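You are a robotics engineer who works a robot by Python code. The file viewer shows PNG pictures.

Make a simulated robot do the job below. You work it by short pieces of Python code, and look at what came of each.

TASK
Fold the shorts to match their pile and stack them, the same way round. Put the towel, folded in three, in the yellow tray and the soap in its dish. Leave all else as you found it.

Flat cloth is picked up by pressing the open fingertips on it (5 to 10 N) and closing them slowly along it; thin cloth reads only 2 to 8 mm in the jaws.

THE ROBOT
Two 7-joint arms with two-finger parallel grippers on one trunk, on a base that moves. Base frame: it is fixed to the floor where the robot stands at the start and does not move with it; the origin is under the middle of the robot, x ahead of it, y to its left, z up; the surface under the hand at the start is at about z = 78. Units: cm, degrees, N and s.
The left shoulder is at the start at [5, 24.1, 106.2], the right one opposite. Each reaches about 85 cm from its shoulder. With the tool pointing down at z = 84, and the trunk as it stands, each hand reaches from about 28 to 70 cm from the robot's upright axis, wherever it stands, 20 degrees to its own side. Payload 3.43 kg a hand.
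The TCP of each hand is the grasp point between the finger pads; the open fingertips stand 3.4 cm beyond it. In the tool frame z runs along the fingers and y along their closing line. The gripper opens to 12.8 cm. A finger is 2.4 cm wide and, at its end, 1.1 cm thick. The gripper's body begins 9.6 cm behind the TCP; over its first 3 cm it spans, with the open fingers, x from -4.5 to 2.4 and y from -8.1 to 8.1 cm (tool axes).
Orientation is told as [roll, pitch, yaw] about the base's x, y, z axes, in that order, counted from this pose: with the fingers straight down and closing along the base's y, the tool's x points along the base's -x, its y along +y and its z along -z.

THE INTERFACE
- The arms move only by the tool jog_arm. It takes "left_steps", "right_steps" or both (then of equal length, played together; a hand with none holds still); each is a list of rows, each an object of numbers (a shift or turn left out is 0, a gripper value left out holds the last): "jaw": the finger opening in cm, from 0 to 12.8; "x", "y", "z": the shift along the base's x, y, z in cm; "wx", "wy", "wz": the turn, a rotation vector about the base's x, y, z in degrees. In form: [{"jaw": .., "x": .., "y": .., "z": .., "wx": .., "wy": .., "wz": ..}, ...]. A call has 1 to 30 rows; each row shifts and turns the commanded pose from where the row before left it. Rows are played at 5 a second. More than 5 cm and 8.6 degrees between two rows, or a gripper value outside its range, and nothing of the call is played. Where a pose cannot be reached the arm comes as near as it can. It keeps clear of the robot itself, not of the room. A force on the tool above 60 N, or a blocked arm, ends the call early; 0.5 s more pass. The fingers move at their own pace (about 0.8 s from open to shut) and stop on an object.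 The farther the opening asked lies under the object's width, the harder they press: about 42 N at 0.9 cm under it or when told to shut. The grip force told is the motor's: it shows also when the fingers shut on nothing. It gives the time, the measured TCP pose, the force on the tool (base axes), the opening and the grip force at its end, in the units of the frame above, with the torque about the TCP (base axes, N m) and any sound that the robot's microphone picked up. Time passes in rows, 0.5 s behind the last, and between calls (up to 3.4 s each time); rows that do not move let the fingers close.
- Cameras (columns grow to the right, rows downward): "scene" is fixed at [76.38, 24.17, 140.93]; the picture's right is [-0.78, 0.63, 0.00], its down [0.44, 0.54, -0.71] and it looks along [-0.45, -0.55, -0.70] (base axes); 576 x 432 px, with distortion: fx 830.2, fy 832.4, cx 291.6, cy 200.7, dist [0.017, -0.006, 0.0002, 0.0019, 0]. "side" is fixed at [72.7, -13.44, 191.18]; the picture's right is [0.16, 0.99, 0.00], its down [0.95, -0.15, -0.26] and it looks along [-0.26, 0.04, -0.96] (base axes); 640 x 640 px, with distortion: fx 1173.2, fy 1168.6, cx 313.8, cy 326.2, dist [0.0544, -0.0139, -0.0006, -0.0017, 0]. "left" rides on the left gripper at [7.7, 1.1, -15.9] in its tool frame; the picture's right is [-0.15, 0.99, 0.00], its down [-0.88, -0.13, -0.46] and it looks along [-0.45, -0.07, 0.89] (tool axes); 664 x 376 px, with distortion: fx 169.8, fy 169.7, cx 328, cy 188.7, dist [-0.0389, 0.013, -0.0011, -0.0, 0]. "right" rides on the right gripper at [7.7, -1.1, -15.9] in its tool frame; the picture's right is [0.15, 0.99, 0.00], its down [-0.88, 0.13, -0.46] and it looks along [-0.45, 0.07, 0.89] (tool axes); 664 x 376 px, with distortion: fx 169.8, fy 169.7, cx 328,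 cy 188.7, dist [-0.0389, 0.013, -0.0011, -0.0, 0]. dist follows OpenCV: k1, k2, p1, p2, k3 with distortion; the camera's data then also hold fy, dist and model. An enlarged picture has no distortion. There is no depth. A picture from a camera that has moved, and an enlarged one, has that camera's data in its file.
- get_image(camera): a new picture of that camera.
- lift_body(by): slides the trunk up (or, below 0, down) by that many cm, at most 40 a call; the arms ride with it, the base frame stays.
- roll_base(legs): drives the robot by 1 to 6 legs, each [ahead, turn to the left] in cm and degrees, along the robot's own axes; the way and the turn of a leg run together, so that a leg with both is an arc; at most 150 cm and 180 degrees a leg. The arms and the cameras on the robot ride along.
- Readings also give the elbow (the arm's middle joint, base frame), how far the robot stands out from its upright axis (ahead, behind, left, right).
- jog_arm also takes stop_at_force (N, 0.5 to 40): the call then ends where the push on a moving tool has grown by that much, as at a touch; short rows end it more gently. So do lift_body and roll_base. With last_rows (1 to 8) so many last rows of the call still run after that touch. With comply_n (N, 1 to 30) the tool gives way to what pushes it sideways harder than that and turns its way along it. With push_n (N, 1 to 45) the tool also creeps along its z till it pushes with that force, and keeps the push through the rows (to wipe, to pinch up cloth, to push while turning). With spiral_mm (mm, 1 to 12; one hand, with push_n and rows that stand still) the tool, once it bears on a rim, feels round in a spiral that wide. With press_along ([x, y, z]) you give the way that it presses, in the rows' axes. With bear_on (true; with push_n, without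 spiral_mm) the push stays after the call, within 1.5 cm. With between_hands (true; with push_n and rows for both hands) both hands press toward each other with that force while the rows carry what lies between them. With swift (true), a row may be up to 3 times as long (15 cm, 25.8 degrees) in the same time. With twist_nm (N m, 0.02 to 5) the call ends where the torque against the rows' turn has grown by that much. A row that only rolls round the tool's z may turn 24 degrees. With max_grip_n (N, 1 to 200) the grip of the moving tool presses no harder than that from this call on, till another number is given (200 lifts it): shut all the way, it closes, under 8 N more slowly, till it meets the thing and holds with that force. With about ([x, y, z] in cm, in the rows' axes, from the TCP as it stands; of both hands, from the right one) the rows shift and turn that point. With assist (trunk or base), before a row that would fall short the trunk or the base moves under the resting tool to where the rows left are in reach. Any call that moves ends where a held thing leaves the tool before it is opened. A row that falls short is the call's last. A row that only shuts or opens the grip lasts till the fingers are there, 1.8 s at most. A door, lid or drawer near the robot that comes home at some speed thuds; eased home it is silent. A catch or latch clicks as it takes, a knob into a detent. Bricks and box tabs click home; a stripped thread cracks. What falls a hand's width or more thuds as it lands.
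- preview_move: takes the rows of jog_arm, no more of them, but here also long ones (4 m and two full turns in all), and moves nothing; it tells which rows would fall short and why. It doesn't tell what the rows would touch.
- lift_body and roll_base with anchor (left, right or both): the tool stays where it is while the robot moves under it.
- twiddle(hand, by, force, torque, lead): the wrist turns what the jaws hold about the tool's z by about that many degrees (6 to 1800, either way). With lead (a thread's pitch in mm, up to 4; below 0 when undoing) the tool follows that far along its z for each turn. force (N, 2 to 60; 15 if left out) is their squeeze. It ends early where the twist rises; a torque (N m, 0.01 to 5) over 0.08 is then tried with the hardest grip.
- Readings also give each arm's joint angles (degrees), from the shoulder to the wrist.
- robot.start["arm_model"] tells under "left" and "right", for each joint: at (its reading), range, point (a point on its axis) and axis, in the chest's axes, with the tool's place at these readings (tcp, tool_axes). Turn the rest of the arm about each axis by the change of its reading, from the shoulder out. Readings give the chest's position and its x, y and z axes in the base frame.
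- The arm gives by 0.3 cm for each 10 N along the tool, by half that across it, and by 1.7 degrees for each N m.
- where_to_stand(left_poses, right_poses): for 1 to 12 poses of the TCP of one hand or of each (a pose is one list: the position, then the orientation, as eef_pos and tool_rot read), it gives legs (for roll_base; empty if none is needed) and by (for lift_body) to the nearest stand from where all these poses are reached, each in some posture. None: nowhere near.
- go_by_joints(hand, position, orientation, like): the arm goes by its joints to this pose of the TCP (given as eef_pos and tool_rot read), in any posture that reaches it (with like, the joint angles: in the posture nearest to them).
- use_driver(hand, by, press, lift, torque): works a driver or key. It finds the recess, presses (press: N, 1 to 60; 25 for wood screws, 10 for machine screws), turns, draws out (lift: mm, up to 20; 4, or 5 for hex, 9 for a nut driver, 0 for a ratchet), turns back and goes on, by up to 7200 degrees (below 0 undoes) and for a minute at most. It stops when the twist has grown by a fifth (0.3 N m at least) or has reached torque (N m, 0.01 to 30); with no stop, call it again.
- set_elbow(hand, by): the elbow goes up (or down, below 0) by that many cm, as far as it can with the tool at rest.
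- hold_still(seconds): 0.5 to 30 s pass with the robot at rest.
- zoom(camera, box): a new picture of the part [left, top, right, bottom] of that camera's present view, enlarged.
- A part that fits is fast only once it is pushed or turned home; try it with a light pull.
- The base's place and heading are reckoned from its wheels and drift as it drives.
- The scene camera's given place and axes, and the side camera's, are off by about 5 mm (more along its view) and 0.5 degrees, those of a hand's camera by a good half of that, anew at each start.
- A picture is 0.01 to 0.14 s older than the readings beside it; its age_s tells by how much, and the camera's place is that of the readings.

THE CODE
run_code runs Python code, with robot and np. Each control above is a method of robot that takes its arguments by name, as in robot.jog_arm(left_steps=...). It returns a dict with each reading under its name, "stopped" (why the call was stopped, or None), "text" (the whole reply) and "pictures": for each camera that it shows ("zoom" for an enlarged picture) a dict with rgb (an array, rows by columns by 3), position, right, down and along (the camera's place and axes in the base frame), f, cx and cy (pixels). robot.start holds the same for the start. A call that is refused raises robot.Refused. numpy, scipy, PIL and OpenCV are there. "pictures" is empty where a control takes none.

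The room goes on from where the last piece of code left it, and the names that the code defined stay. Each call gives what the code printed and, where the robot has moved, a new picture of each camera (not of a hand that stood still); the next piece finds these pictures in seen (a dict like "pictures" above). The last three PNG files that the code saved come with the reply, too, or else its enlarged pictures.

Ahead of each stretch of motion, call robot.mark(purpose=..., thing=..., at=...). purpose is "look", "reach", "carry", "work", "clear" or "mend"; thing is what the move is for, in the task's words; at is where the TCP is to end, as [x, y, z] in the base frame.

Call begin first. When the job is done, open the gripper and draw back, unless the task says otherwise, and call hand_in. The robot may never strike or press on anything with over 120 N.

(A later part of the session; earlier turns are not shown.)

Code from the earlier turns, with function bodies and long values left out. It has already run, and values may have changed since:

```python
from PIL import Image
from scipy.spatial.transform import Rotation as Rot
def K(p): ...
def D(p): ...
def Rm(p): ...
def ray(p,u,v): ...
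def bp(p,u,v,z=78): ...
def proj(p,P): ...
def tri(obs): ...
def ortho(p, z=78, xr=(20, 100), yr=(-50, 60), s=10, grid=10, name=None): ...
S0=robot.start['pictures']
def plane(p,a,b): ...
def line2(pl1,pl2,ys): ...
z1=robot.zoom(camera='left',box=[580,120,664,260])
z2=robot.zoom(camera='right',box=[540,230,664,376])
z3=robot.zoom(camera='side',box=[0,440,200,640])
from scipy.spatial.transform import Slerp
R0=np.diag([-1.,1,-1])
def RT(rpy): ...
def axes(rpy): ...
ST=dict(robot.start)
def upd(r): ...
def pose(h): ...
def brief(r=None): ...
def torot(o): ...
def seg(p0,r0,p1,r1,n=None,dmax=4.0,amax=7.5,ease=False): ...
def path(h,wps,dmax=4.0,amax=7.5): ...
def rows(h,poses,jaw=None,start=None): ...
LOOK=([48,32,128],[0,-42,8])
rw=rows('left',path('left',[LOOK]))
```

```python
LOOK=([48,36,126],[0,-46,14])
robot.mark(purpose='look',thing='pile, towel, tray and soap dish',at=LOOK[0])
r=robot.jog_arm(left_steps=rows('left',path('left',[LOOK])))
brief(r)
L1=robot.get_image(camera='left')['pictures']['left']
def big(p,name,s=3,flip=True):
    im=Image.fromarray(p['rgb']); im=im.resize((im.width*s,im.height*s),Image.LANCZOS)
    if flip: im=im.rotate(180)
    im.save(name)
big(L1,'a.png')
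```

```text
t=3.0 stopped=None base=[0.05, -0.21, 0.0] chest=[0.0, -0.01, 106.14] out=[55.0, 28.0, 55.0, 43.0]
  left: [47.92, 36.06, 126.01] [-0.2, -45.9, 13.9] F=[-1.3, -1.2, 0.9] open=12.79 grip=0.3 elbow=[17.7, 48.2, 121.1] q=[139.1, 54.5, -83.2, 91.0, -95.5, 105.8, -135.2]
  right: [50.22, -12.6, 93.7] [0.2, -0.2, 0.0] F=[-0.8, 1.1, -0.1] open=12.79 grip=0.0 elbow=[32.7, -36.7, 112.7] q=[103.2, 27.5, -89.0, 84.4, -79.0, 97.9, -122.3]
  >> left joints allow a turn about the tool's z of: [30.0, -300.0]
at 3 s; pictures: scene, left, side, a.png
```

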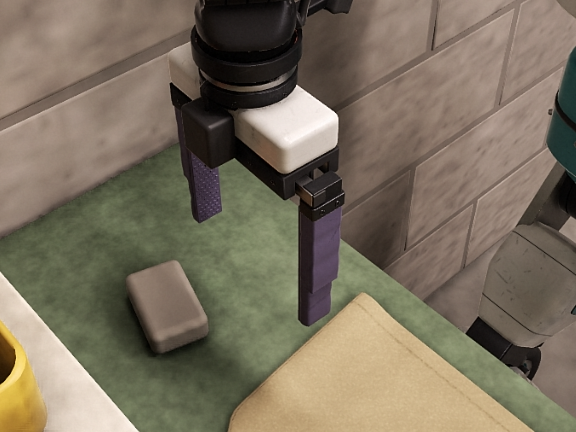

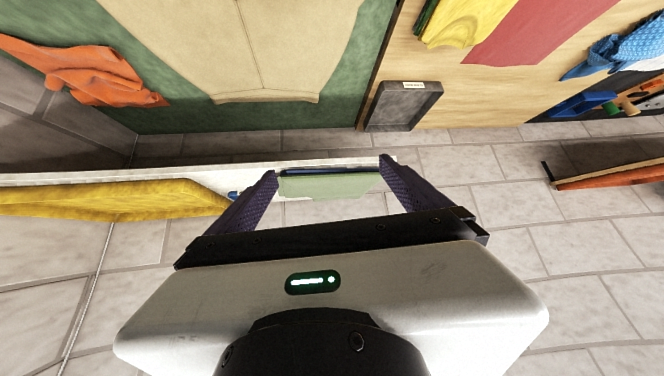

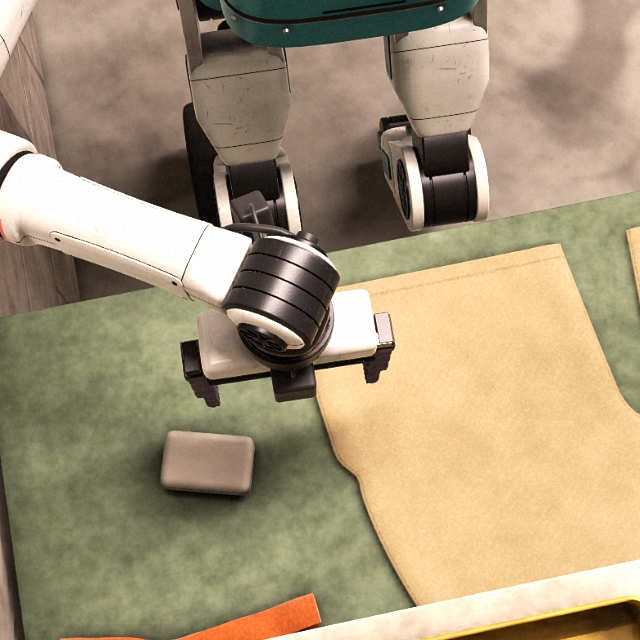

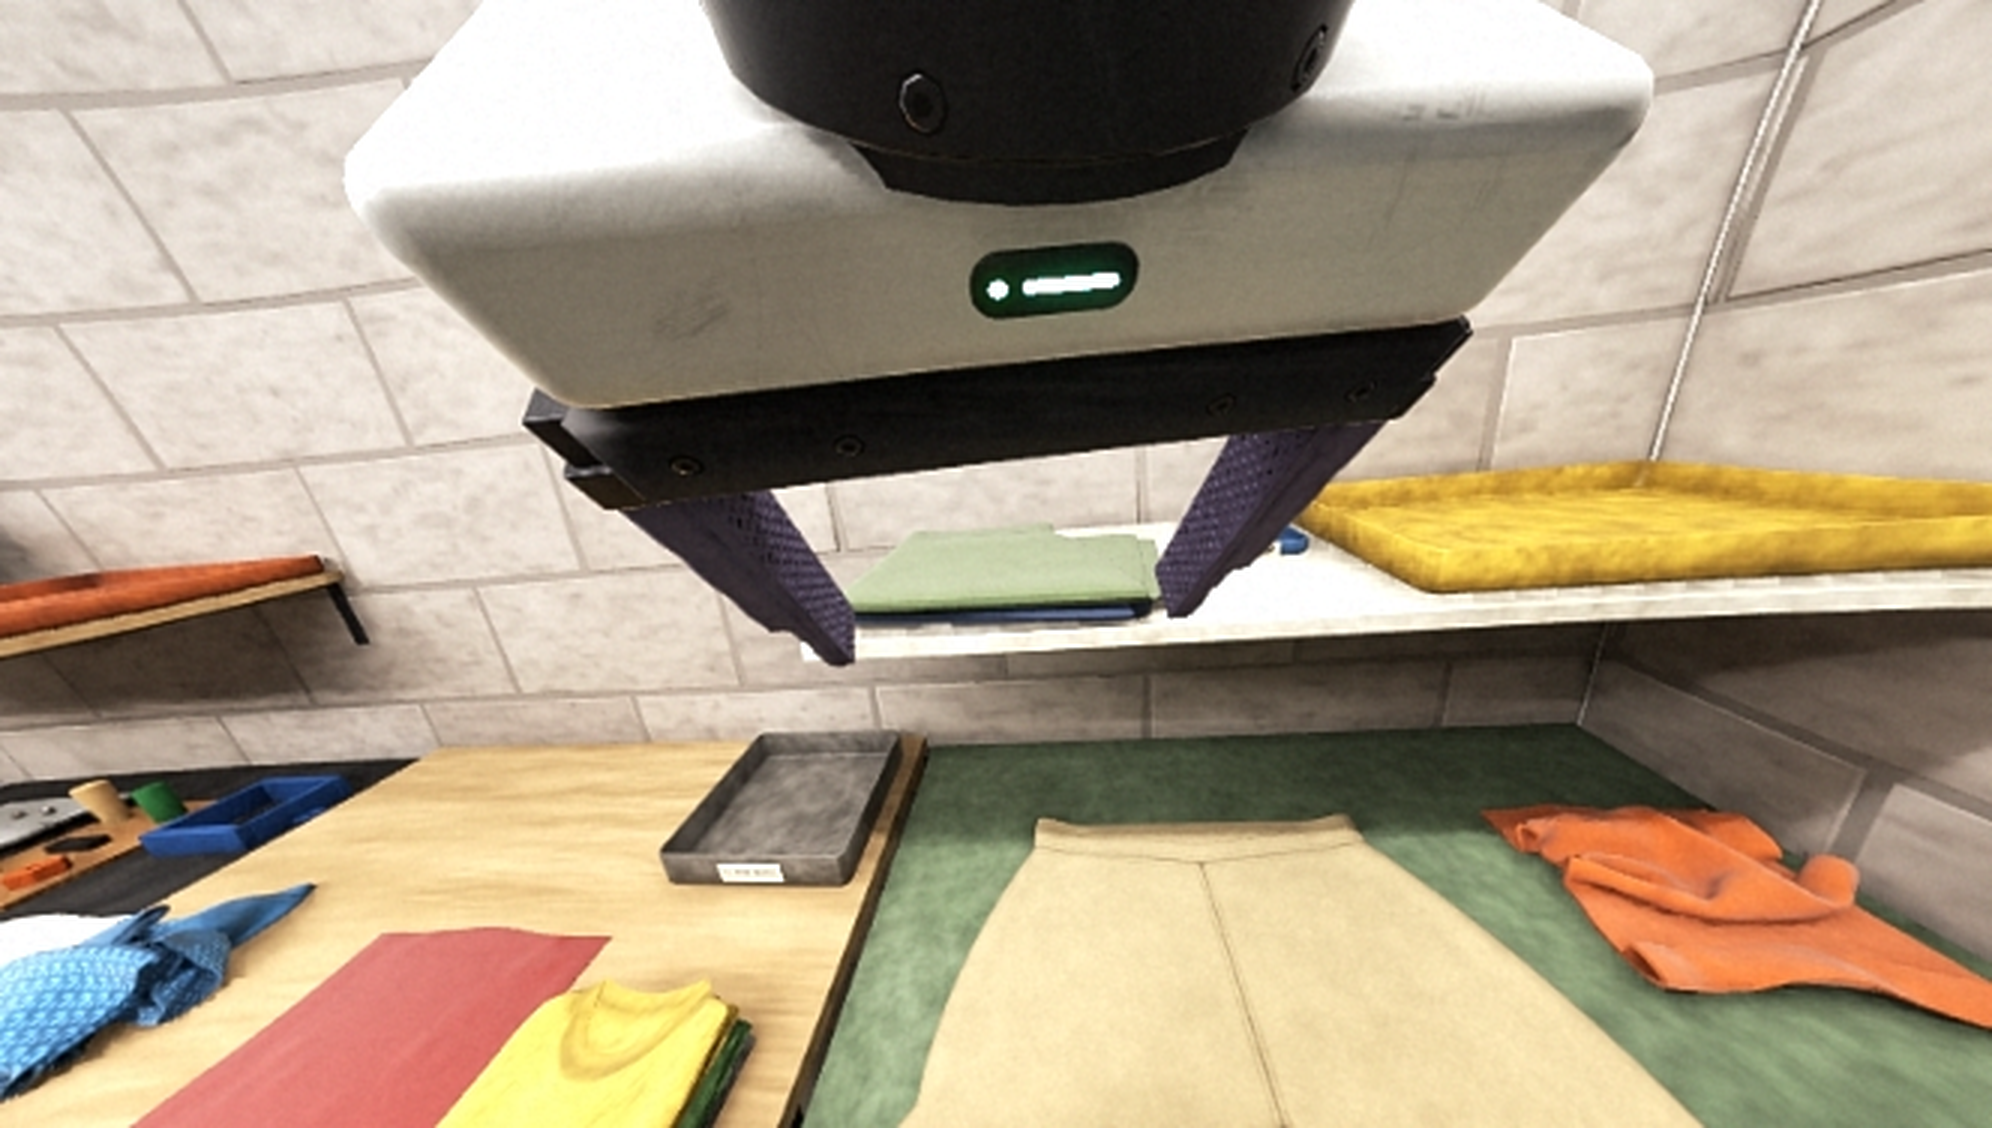

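```python
def zm(cam,box,name,s=2,flip=None):
    p=robot.zoom(camera=cam,box=box)['pictures']['zoom']
    if flip is None: flip=cam in('left','right')
    big(p,name,s,flip); return p
Zpile=zm('left',[265,140,395,220],'a.png')
Zor=zm('left',[0,15,185,120],'b.png')
Zred=zm('left',[400,0,664,140],'c.png')
```

```text
at 3 s; pictures: a.png, b.png, c.png
```

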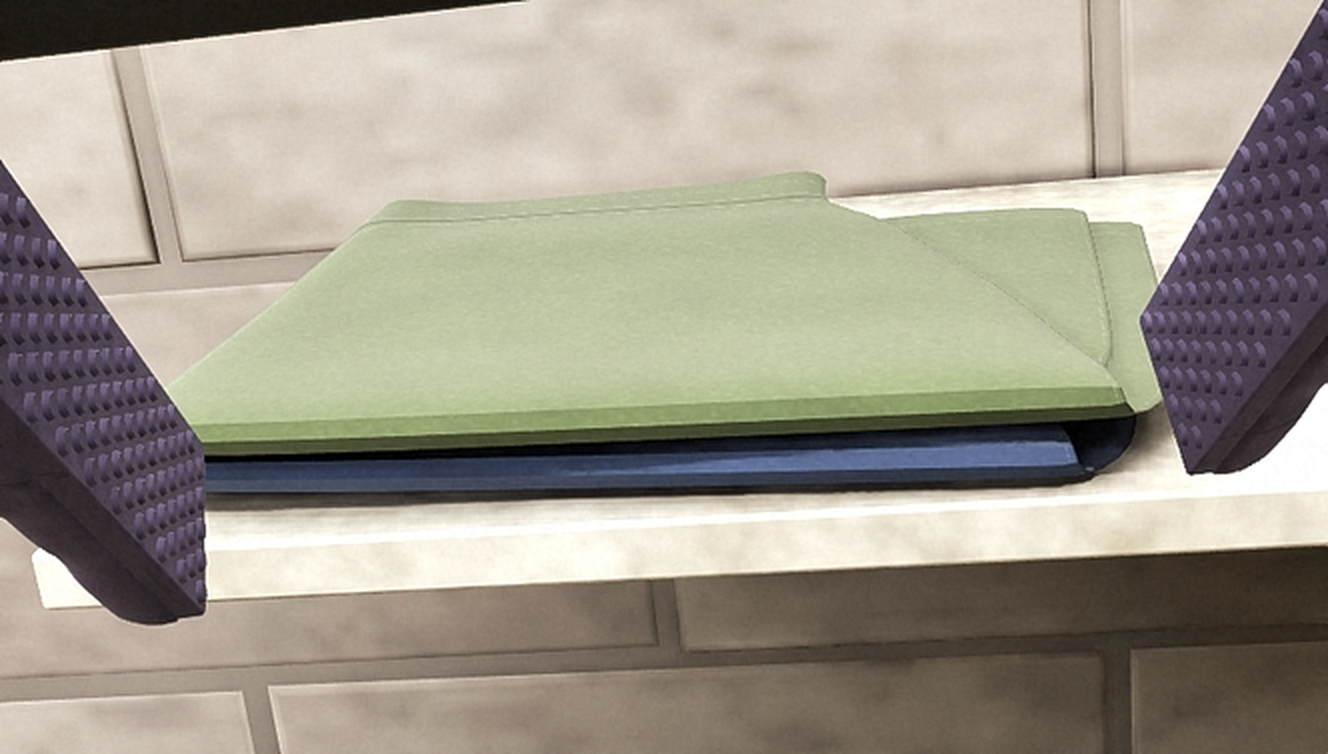

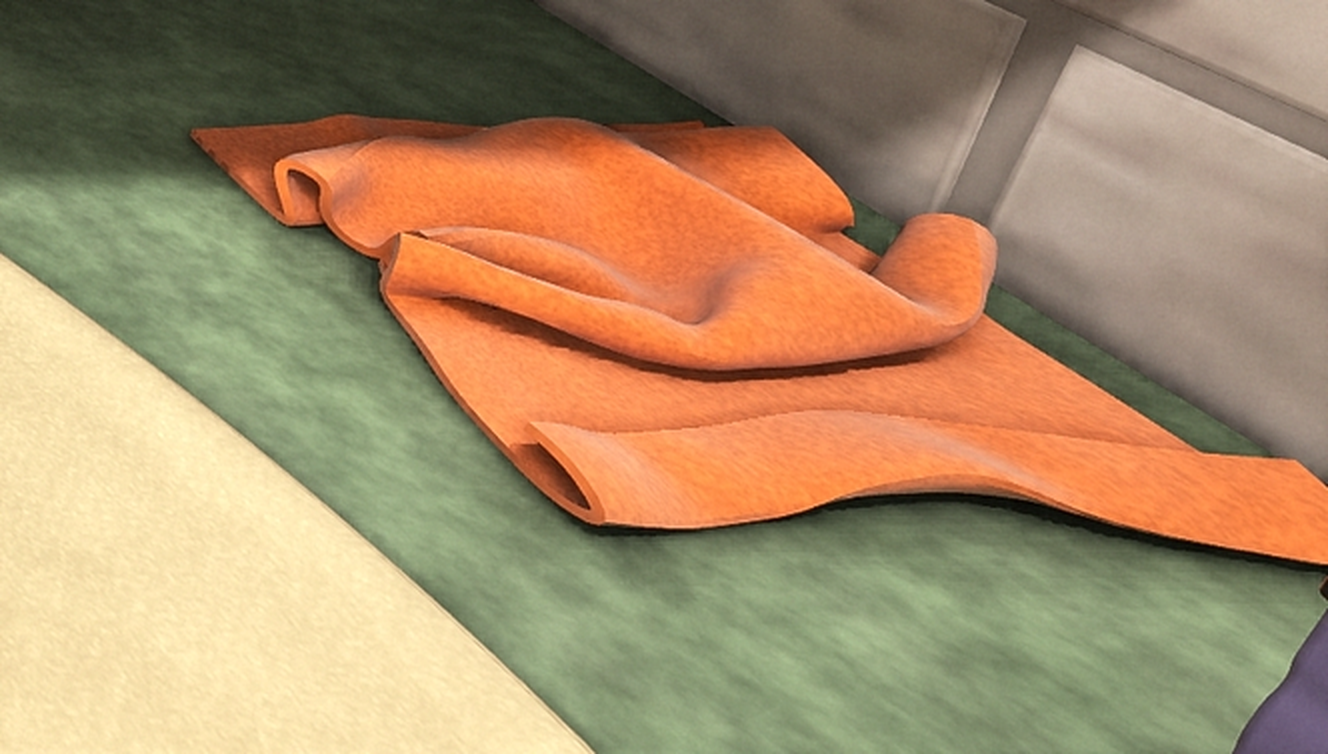

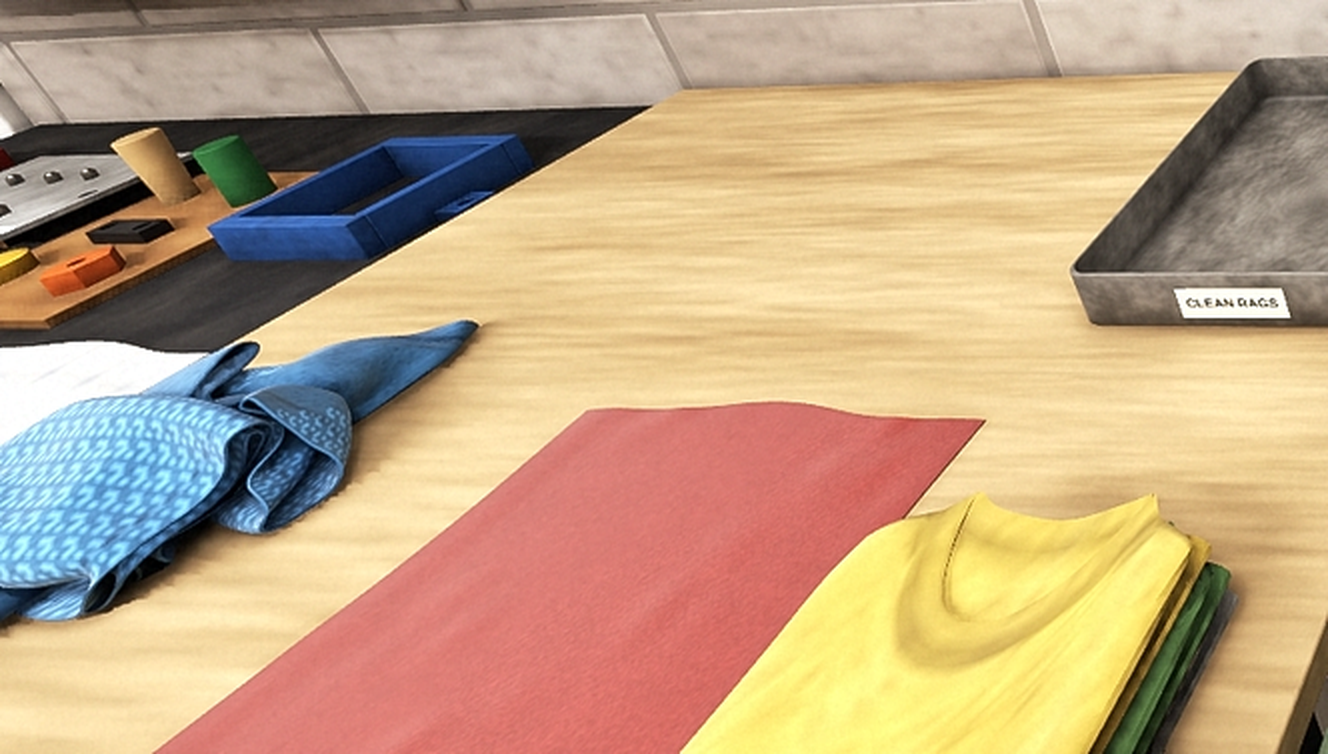

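```python
def unf(p,U,V,s):
    h,w=p['rgb'].shape[:2]; return w-(U+0.5)/s-0.5, h-(V+0.5)/s-0.5
def B(p,U,V,z,s=2): return np.round(bp(p,*unf(p,U,V,s),z),1)
def PL(p,a,b,s=2): return plane(p,unf(p,*a,s),unf(p,*b,s))
side=seen['side']; 
ps=plane(side,(275,637),(639,561))
print('shelf top edge',line2(PL(Zpile,(215,546),(1320,491)),ps,[10,30,50]))
print('shelf bottom edge',line2(PL(Zpile,(215,598),(1320,546)),ps,[10,30,50]))
print('shelf left end',B(Zpile,32,555,112.5))
print('shelf back',B(Zpile,840,194,112.5),B(Zpile,1215,169,112.5))
print('table back',B(L1,930,746,78,3),B(L1,1580,724,78,3))
for z in (115,116,117):
  print(z,'pile', [tuple(B(Zpile,*q,z)) for q in [(388,201),(822,174),(1118,385),(205,425),(170,385),(1142,224),(1160,405)]])
print('shorts',[tuple(B(L1,*q,78.5,3)) for q in [(1040,820),(1345,815),(1035,848),(1362,842),(1200,865),(1282,1125)]])
print('tray',[tuple(B(L1,*q,112.5,3)) for q in [(1430,590),(1990,566)]],[tuple(B(L1,*q,116.5,3)) for q in [(1440,552),(1320,485),(1650,462),(1990,490),(1990,517)]])
ortho(L1,z=78.4,xr=(40,115),yr=(-50,70),name='a.png',s=12)
ortho(L1,z=116,xr=(60,110),yr=(-45,60),name='b.png',s=14)
Ztray=zm('left',[0,140,260,240],'c.png')
```

```text
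shelf top edge [[ 70.6  10.  113.2]
 [ 69.7  30.  113.3]
 [ 68.8  50.  113.3]]
shelf bottom edge [[ 70.6  10.  111.7]
 [ 69.7  30.  111.7]
 [ 68.8  50.  111.7]]
shelf left end [ 70.2  59.9 112.5]
shelf back [106.9  37.8 112.5] [107.   20.2 112.5]
table back [100.1  61.2  78. ] [104.9 -37.8  78. ]
115 pile [(np.float64(101.2), np.float64(58.7), np.float64(115.0)), (np.float64(100.8), np.float64(38.2), np.float64(115.0)), (np.float64(73.5), np.float64(28.5), np.float64(115.0)), (np.float64(73.5), np.float64(55.5), np.float64(115.0)), (np.float64(77.3), np.float64(58.4), np.float64(115.0)), (np.float64(89.6), np.float64(25.8), np.float64(115.0)), (np.float64(71.9), np.float64(27.6), np.float64(115.0))]
116 pile [(np.float64(97.0), np.float64(57.1), np.float64(116.0)), (np.float64(96.6), np.float64(37.9), np.float64(116.0)), (np.float64(71.0), np.float64(28.8), np.float64(116.0)), (np.float64(71.0), np.float64(54.1), np.float64(116.0)), (np.float64(74.5), np.float64(56.8), np.float64(116.0)), (np.float64(86.1), np.float64(26.2), np.float64(116.0)), (np.float64(69.5), np.float64(28.0), np.float64(116.0))]
117 pile [(np.float64(92.8), np.float64(55.6), np.float64(117.0)), (np.float64(92.5), np.float64(37.6), np.float64(117.0)), (np.float64(68.4), np.float64(29.1), np.float64(117.0)), (np.float64(68.5), np.float64(52.8), np.float64(117.0)), (np.float64(71.7), np.float64(55.3), np.float64(117.0)), (np.float64(82.6), np.float64(26.7), np.float64(117.0)), (np.float64(67.1), np.float64(28.3), np.float64(117.0))]
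shorts [(np.float64(84.4), np.float64(41.4), np.float64(78.5)), (np.float64(86.1), np.float64(3.2), np.float64(78.5)), (np.float64(80.0), np.float64(41.7), np.float64(78.5)), (np.float64(82.0), np.float64(3.2), np.float64(78.5)), (np.float64(78.3), np.float64(22.3), np.float64(78.5)), (np.float64(56.0), np.float64(21.2), np.float64(78.5))]
tray [(np.float64(76.6), np.float64(3.9), np.float64(112.5)), (np.float64(77.6), np.float64(-32.3), np.float64(112.5))] [(np.float64(75.0), np.float64(4.6), np.float64(116.5)), (np.float64(105.9), np.float64(1.0), np.float64(116.5)), (np.float64(106.2), np.float64(-38.6), np.float64(116.5)), (np.float64(84.0), np.float64(-38.9), np.float64(116.5)), (np.float64(77.0), np.float64(-30.1), np.float64(116.5))]
at 3 s; pictures: a.png, b.png, c.png
```

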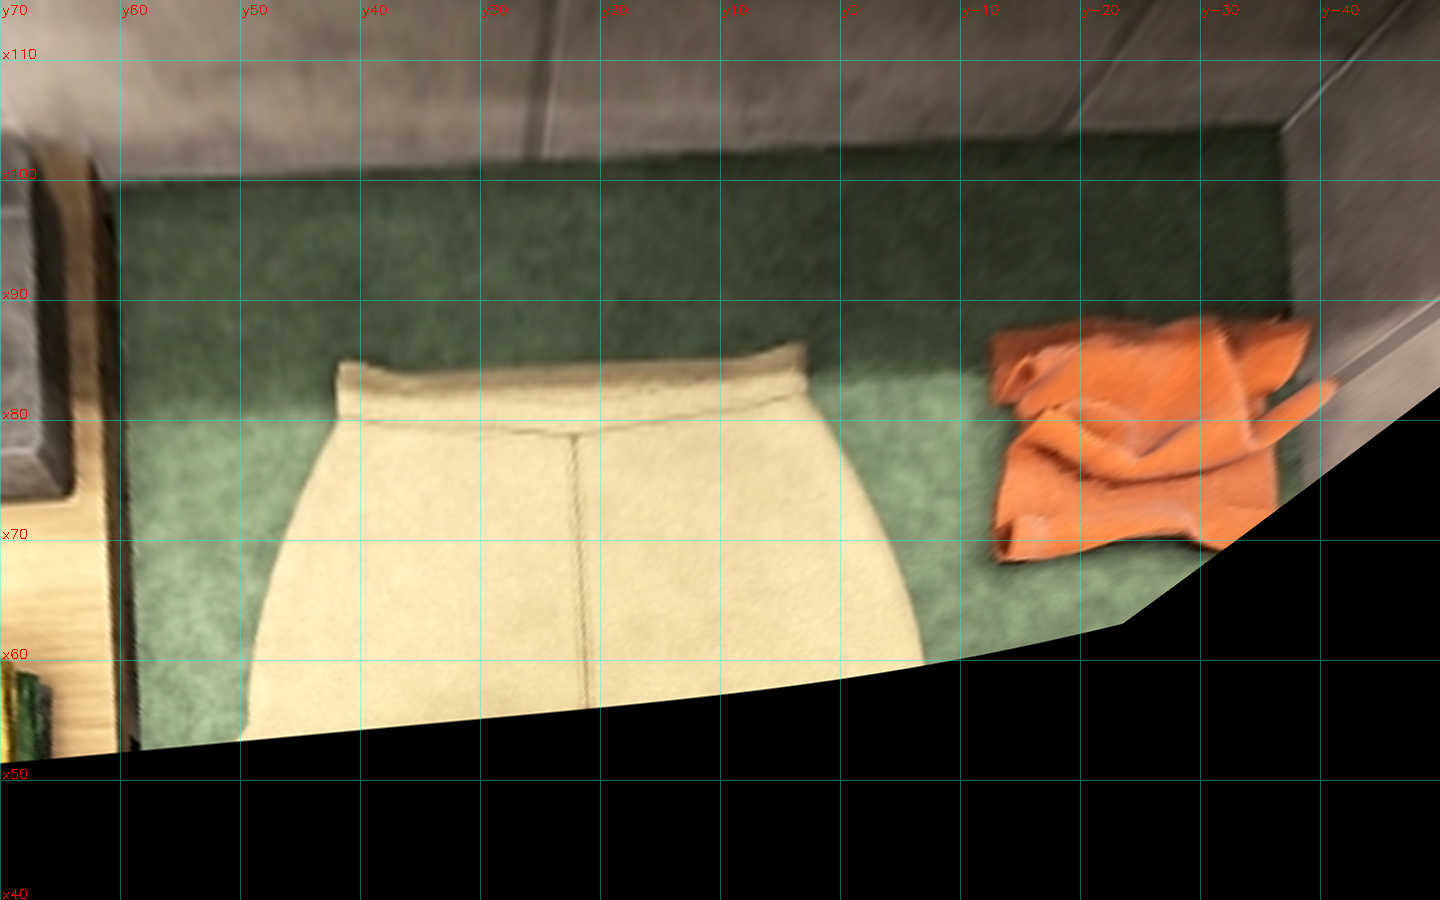

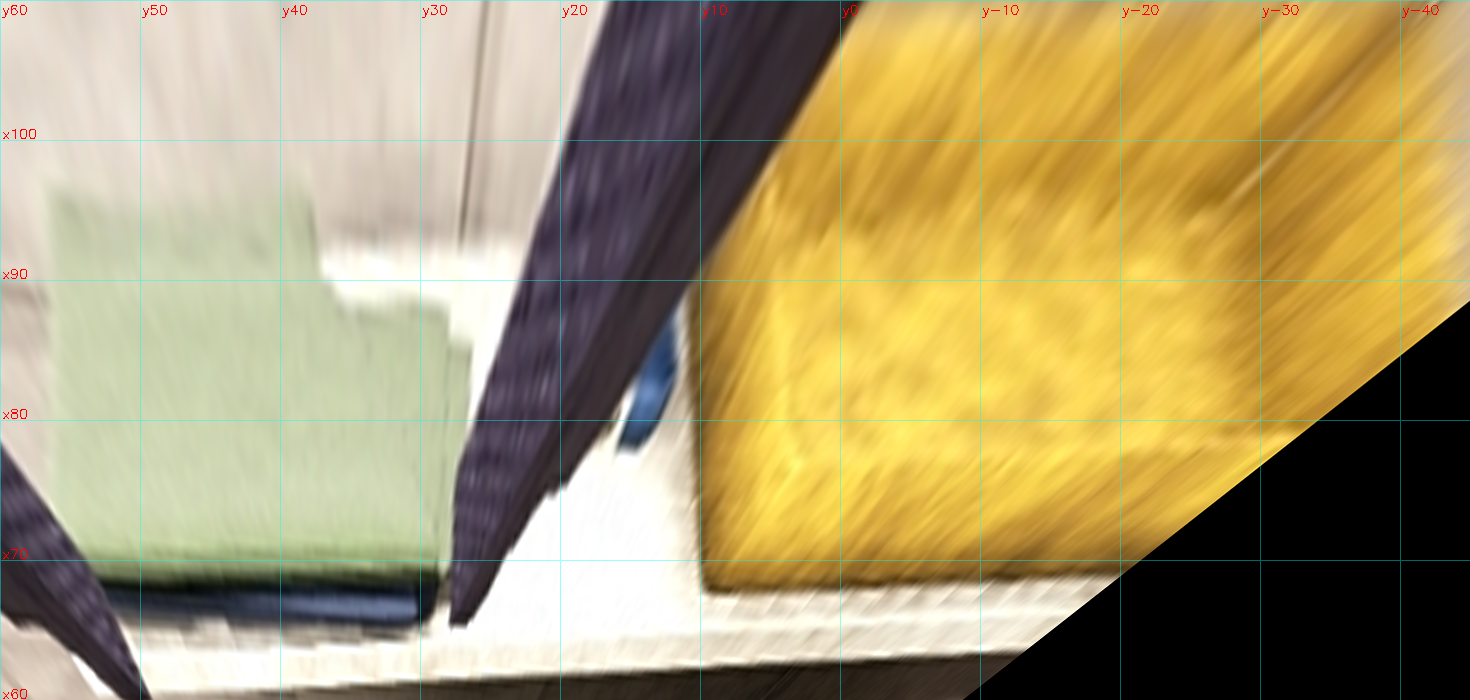

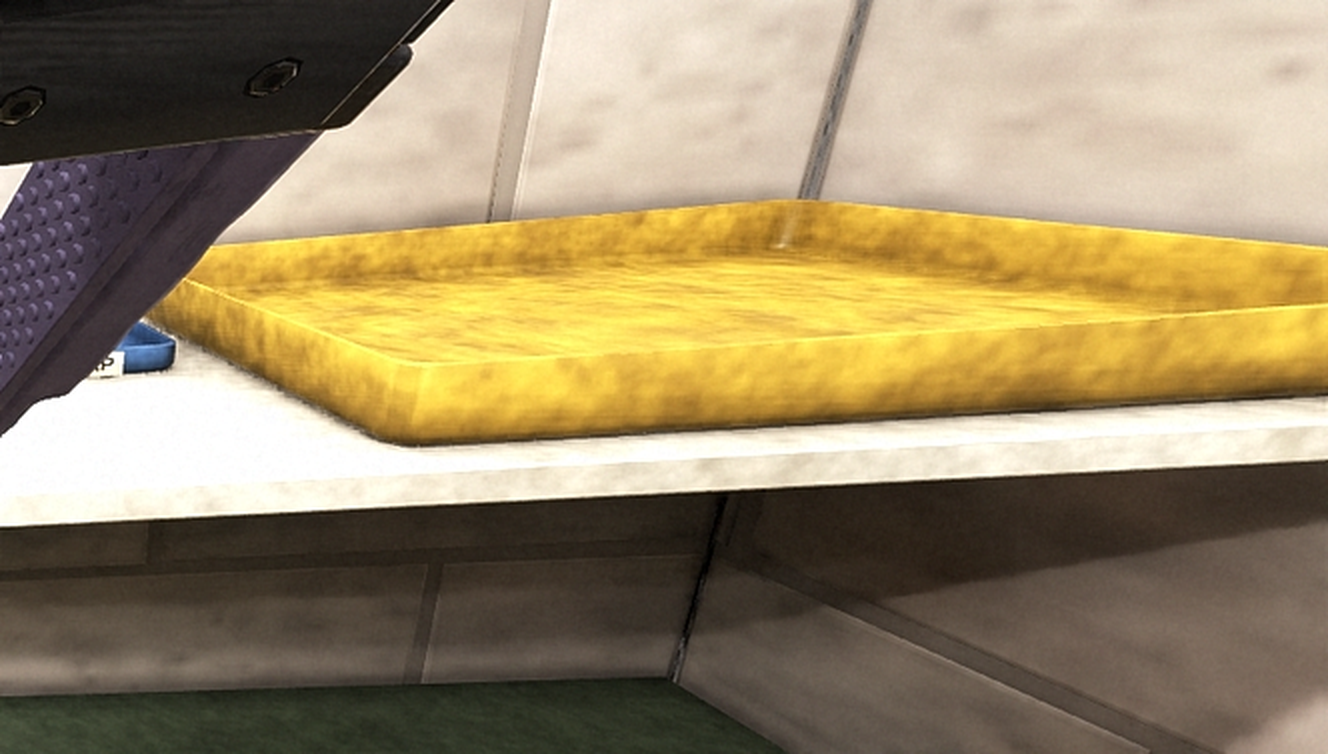

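```python
print('L knee front',tri([(seen['side'],446,226),(S0['left'],1022/3,130/3),(S0['right'],1268/3,116/3)]))
print('R knee front',tri([(S0['left'],797/3,172/3),(S0['right'],1030/3,68/3)]))
Zb=zm('side',[150,0,520,260],'a.png',s=2)
Zc=zm('scene',[400,60,576,420],'b.png',s=2)
for lp,rp in [([[94,54,140,0,-80,0],[73,54,119,0,-60,0]],[[94,30,140,0,-80,0],[73,30,119,0,-60,0]]),
              ([[88,54,135,0,-80,0]],[[88,30,135,0,-80,0]]),
              ([[100,54,140,0,-80,0]],[[100,30,140,0,-80,0]]),
              ([[100,54,125,0,-45,0]],[[100,30,125,0,-45,0]])]:
    try: print(robot.where_to_stand(left_poses=lp,right_poses=rp)['text'])
    except Exception as e: print(e)
```

```text
L knee front (array([20.47157352, 12.82062548, 41.78923528]), [0.86, 0.64, 0.35])
R knee front (array([ 19.7105575 , -12.30153662,  40.71821653]), [0.23, 0.23])
legs: None
by: None
legs: [[0.0, 68.2], [40.39, 0.0], [0.0, -68.2]]
by: 10.0
legs: None
by: None
legs: None
by: None
at 3 s; pictures: scene, side, a.png, b.png
```

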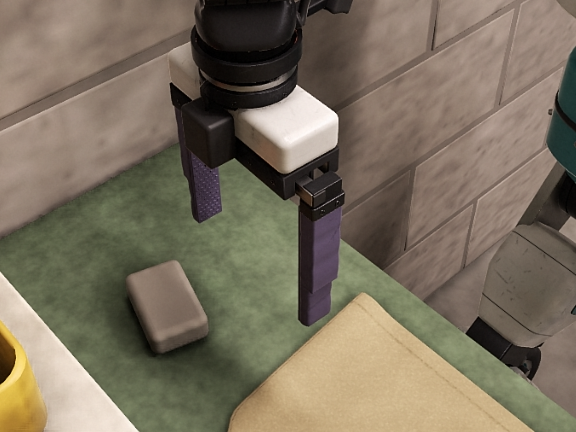

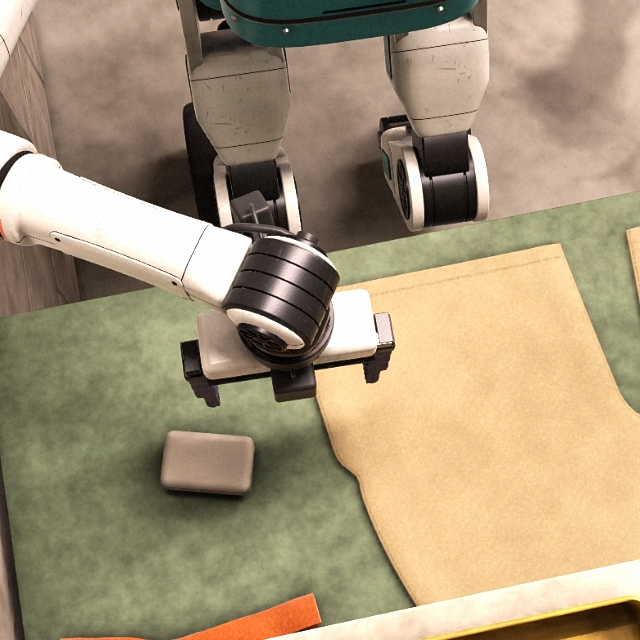

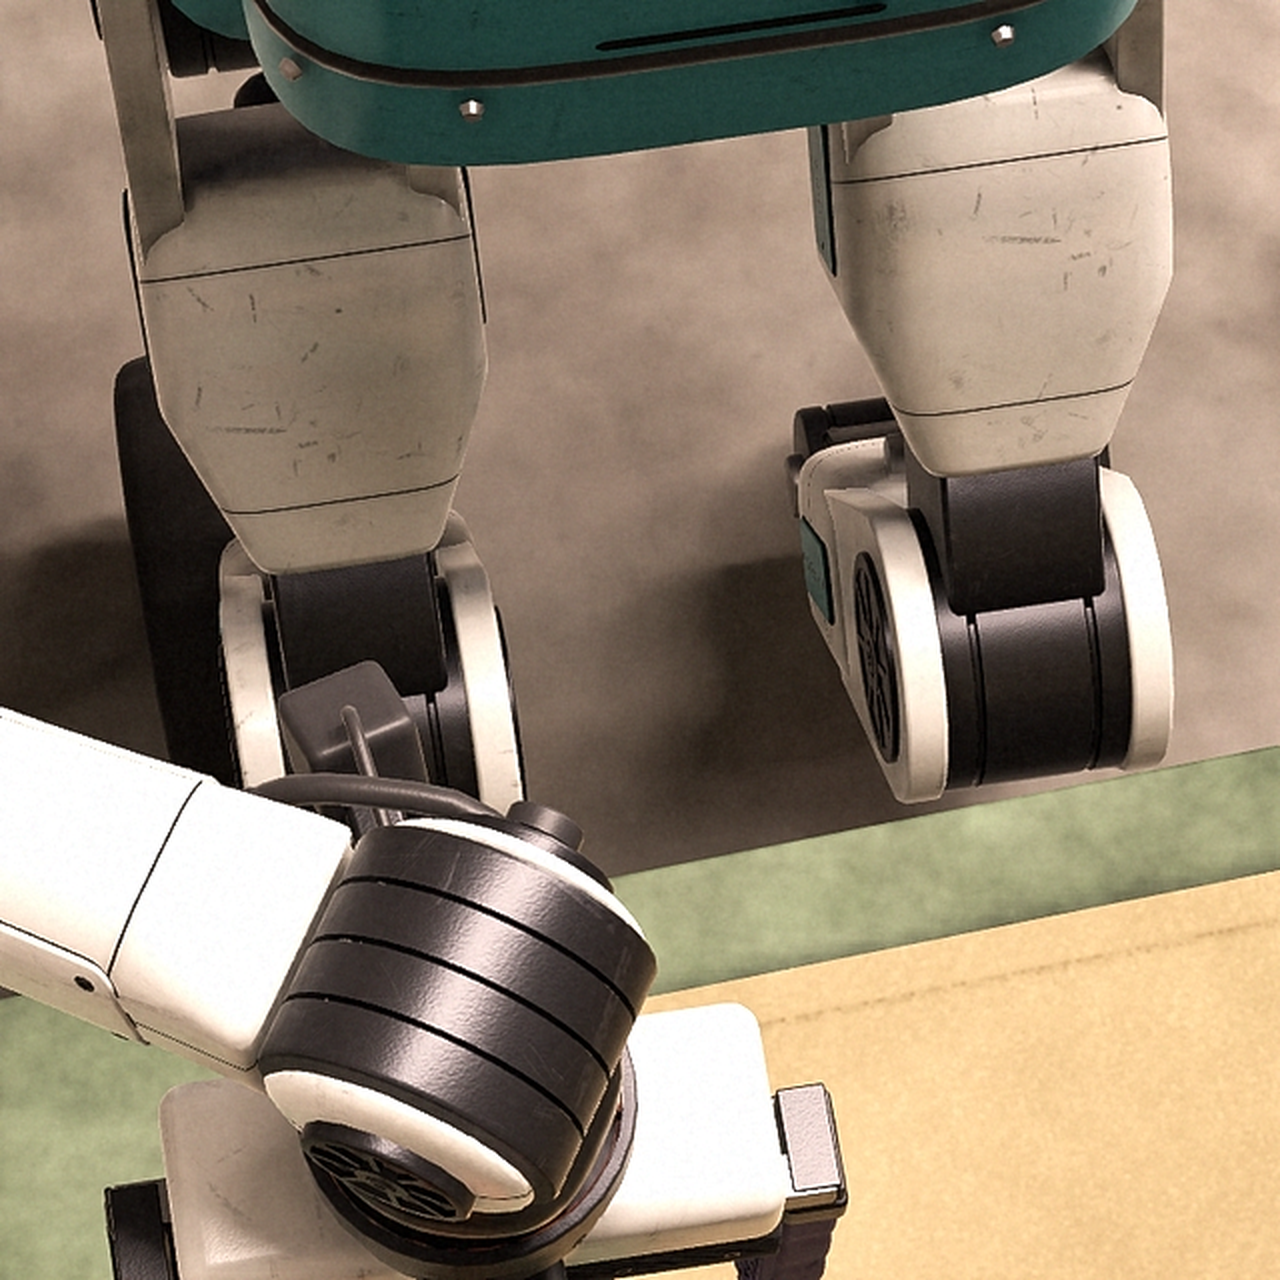

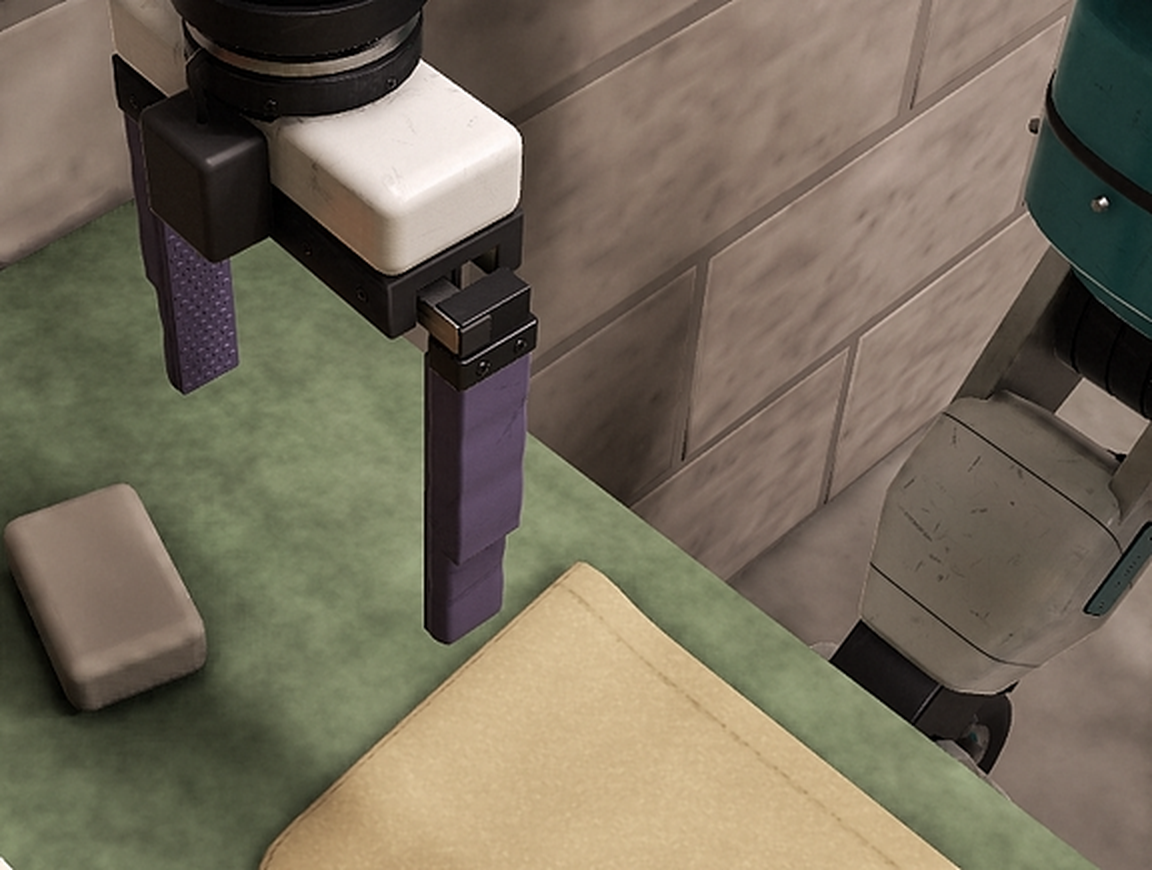

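```python
def wts(lp=None,rp=None):
    kw={}
    if lp: kw['left_poses']=lp
    if rp: kw['right_poses']=rp
    r=robot.where_to_stand(**kw)
    if r.get('legs') is None: return None
    x,y,h=ST['robot x, y, heading']
    for a,t in r['legs']:
        if abs(t)<1e-6: x+=a*np.cos(np.radians(h)); y+=a*np.sin(np.radians(h))
        else:
            R_=a/np.radians(t); x+=R_*(np.sin(np.radians(h+t))-np.sin(np.radians(h))); y-=R_*(np.cos(np.radians(h+t))-np.cos(np.radians(h))); h+=t
    return (round(x,1),round(y,1),round(h,1),r['by'])
for x in (88,92,96,100,104,108,115):
    print(x, wts([[x,30,125,0,-80,0]],[[x,-10,125,0,-80,0]]), wts([[x,30,125,0,-80,0]]))
for x in (88,91,94,97):
    print(x, wts([[x,52,140,0,-90,0]],[[x,30,140,0,-90,0]]), wts([[x,52,122,0,-70,0]],[[x,30,122,0,-70,0]]))
```

```text
88 (np.float64(15.0), np.float64(-0.2), 0.0, 10.0) (np.float64(15.0), np.float64(-0.2), 0.0, 10.0)
92 (np.float64(15.0), np.float64(7.3), 0.0, 10.0) (np.float64(15.0), np.float64(7.3), -15.0, 0.0)
96 (np.float64(15.0), np.float64(7.3), 0.0, 10.0) (np.float64(15.0), np.float64(7.3), -15.0, 10.0)
100 None (np.float64(7.6), np.float64(14.8), -60.0, 10.0)
104 None (np.float64(7.6), np.float64(14.8), -60.0, 10.0)
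108 None (np.float64(7.6), np.float64(14.8), -60.0, 10.0)
115 None None
88 (np.float64(15.0), np.float64(37.3), 0.0, 10.0) (np.float64(15.0), np.float64(37.3), 0.0, 10.0)
91 (np.float64(15.0), np.float64(37.3), 0.0, 10.0) (np.float64(15.0), np.float64(37.3), 0.0, 10.0)
94 None (np.float64(15.0), np.float64(37.3), 0.0, 10.0)
97 None None
at 3 s; pictures: scene, side
```

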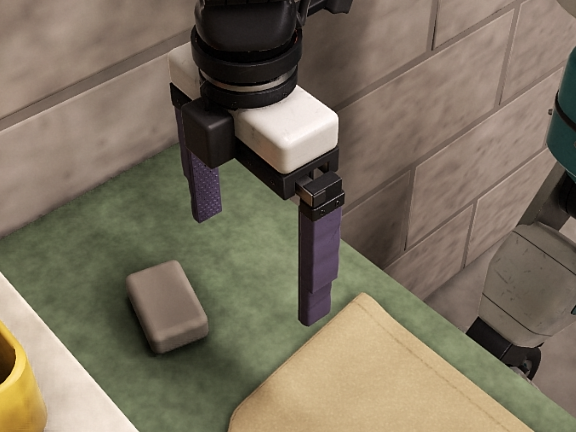

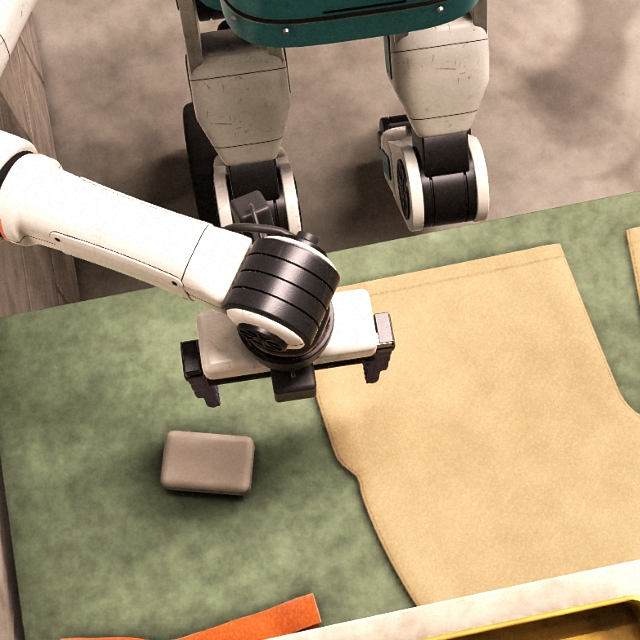

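```python
from scipy.optimize import least_squares
TH=np.radians(2.8)
RZ=Rot.from_euler('z',TH)
def W(u,v,z): return RZ.apply([u,v,z])      # room -> base
def U(P): return RZ.inv().apply(np.array(P,float))   # base -> room
AM=robot.start['arm_model']
def rodr(a,t):
    Kx=np.array([[0,-a[2],a[1]],[a[2],0,-a[0]],[-a[1],a[0],0]]); return np.eye(3)+np.sin(t)*Kx+(1-np.cos(t))*Kx@Kx
for h in AM:
    m=AM[h]; m['A']=np.array(m['axis'])/np.linalg.norm(m['axis'],axis=1)[:,None]; m['P']=np.array(m['point'],float)
    m['T']=Rot.from_matrix(np.array(m['tool_axes']).T).as_matrix(); m['lo'],m['hi']=np.array(m['range']).T
def fk(h,q):
    m=AM[h]; R=np.eye(3); t=np.zeros(3); pts=[]; axs=[]
    for i in range(7):
        pts.append(R@m['P'][i]+t); axs.append(R@m['A'][i])
        Ri=rodr(m['A'][i],np.radians(q[i]-m['at'][i])); t=t+R@(m['P'][i]-Ri@m['P'][i]); R=R@Ri
    return R@np.array(m['tcp'])+t, R@m['T'], np.array(pts), np.array(axs)
p,R,pts,_=fk('left',ST['left_joint angles']); print(p+[0,0,106.14],pts[3]+[0,0,106.14],Rot.from_matrix(R@R0).as_euler('xyz',degrees=True))
def ik(h,P,Rt,q0,qpref=None,it=40,gain=0.05):
    m=AM[h]; q=np.array(q0,float)
    for k in range(it):
        p,R,pts,axs=fk(h,q)
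        e=np.r_[P-p, 25*Rot.from_matrix(Rt@R.T).as_rotvec()]
        J=np.vstack([np.cross(axs,p-pts).T,25*axs.T])
        Ji=J.T@np.linalg.inv(J@J.T+0.5*np.eye(6))
        dq=Ji@e
        mid=(m['lo']+m['hi'])/2; x=(q-mid)/((m['hi']-m['lo'])/2)
        g=-0.05*x**9
        if qpref is not None: g=g+gain*np.radians(np.array(qpref)-q)
        if k<it-8: dq+=(np.eye(7)-Ji@J)@g
        n=np.abs(dq).max()
        if n>0.25: dq*=0.25/n
        q=np.clip(q+np.degrees(dq),m['lo']+2,m['hi']-2)
        if k>6 and n<1e-3: break
    p,R,pts,axs=fk(h,q)
    return q,np.linalg.norm(P-p),np.degrees(Rot.from_matrix(Rt@R.T).magnitude())
def stanceT(st):  # st=(x,y,heading,chest z) in base frame
    return Rot.from_euler('z',st[2],degrees=True).as_matrix(), np.array([st[0],st[1],st[3]],float)
def spheres(h,q,st,jaw=4):
    Rb,tb=stanceT(st); p,R,pts,axs=fk(h,q); S=[]
    for t in np.linspace(0,1,7): S.append((*(pts[1]+(pts[3]-pts[1])*t),6.0))
    for t in np.linspace(0.17,1,6): S.append((*(pts[3]+(pts[5]-pts[3])*t),5.0))
    for s in(-2,2): S.append((*(pts[5]+axs[5]*s),5.2))
    sg=1 if h=='left' else -1
    for c,r in [((0,0,-18),4.5),((0,-4.5,-12.5),3.6),((0,4.5,-12.5),3.6),((-1.5,0,-12),3.6),((8.2,1.1*sg,-17),2.6),((0,jaw/2+0.8,-7),1.7),((0,-jaw/2-0.8,-7),1.7),((0,0,-3),2.0)]:
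        S.append((*(p+R@np.array(c)),r))
    S=np.array(S); S[:,:3]=S[:,:3]@Rb.T+tb; return S
def boxd(P,lo,hi):
    d=np.maximum(np.maximum(np.array(lo)-P,P-np.array(hi)),0); return np.linalg.norm(d,axis=1)
def roomclear(S):
    Pu=U(S[:,:3]); r=S[:,3]
    return dict(shelf=(boxd(Pu,(71,-45,111.6),(104,56,113.2))-r).min(), wall=(Pu[:,1]+44.5-r).min(), table=(boxd(Pu,(34.3,-45,72),(104,56,78))-r).min())
def pair(S1,S2): return (np.linalg.norm(S1[:,None,:3]-S2[None,:,:3],axis=2)-S1[:,None,3]-S2[None,:,3]).min()
Q0={h:np.array(AM[h]['at']) for h in AM}
def simulate(st,trajs,q0=None,verbose=False,qpref=Q0):
    Rb,tb=stanceT(st); out={}; 
    for h,tr in trajs.items():
        q=Q0[h] if q0 is None else q0[h]; L=[]
        for i,(P,r) in enumerate(tr):
            q,ep,er=ik(h,Rb.T@(np.array(P)-tb),Rb.T@torot(r).as_matrix()@R0,q,None if qpref is None else qpref[h],it=60 if i==0 else 25)
            S=spheres(h,q,st); L.append((q,ep,er,S,roomclear(S)))
        out[h]=L
    res={}
    for h,L in out.items():
        res[h[0]+'err']=max(l[1]+l[2]/3 for l in L)
        for k in('shelf','wall'): res[h[0]+k]=min(l[4][k] for l in L)
        res[h[0]+'q4']=min(l[0][3] for l in L); res[h[0]+'lim']=min(np.minimum(l[0]-AM[h]['lo'],AM[h]['hi']-l[0])[[0,1,2,4,5,6]].min() for l in L)
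    if len(out)==2: res['pair']=min(pair(a[3],b[3]) for a,b in zip(out['left'],out['right']))
    if verbose:
        for h,L in out.items():
            for l in L: print(h,np.round(l[0]),round(l[1],1),round(l[2],1),'elbow',np.round(l[3][6,:3]),{k:round(v,1) for k,v in l[4].items()})
    return {k:round(float(v),1) for k,v in res.items()},out
# outline of the shorts in room coordinates
def outline(p,pts,z=78.4,s=1): return [np.round(U(bp(p,u,v,z))[:2],1).tolist() for u,v in pts]
print('L0',outline(S0['left'],[(704/3,405/3),(1164/3,305/3),(1291/3,277/3),(1938/3,121/3),(1645/3,510/3)]))
print('R0',outline(S0['right'],[(1045/3,235/3),(1550/3,297/3),(1673/3,309/3),(1440/3,594/3),(1045/3,565/3)]))
print('L1',outline(L1,[unf(L1,*q,3) for q in [(1040,820),(1345,815),(1035,848),(1362,842),(1200,865),(1282,1125),(1200,822),(1000,900),(960,970),(930,1050),(918,1100)]]))
print('side',outline(seen['side'],[(559,244),(627,228),(357,478),(415,603),(317,400)]))
```

```text
[ 47.88636371  36.07406981 126.00504369] [ 17.66568283  48.1920579  121.1195198 ] [ -0.15980918 -45.84415366  13.85110361]
L0 [[38.1, -13.2], [38.1, 14.3], [38.0, 21.3], [38.1, 49.4], [56.8, 46.0]]
R0 [[38.1, -12.9], [38.0, 15.4], [38.0, 22.5], [56.8, 19.1], [57.2, -10.0]]
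L1 [[86.5, 37.3], [86.3, -1.1], [82.0, 37.8], [82.2, -0.9], [79.4, 18.5], [57.1, 18.4], [85.7, 16.8], [74.9, 41.5], [67.4, 44.8], [60.7, 46.3], [57.3, 46.5]]
side [[38.5, 15.4], [38.2, 22.6], [57.6, -9.7], [70.1, -6.9], [49.3, -11.9]]
at 3 s; pictures: none, as the robot has not moved
```

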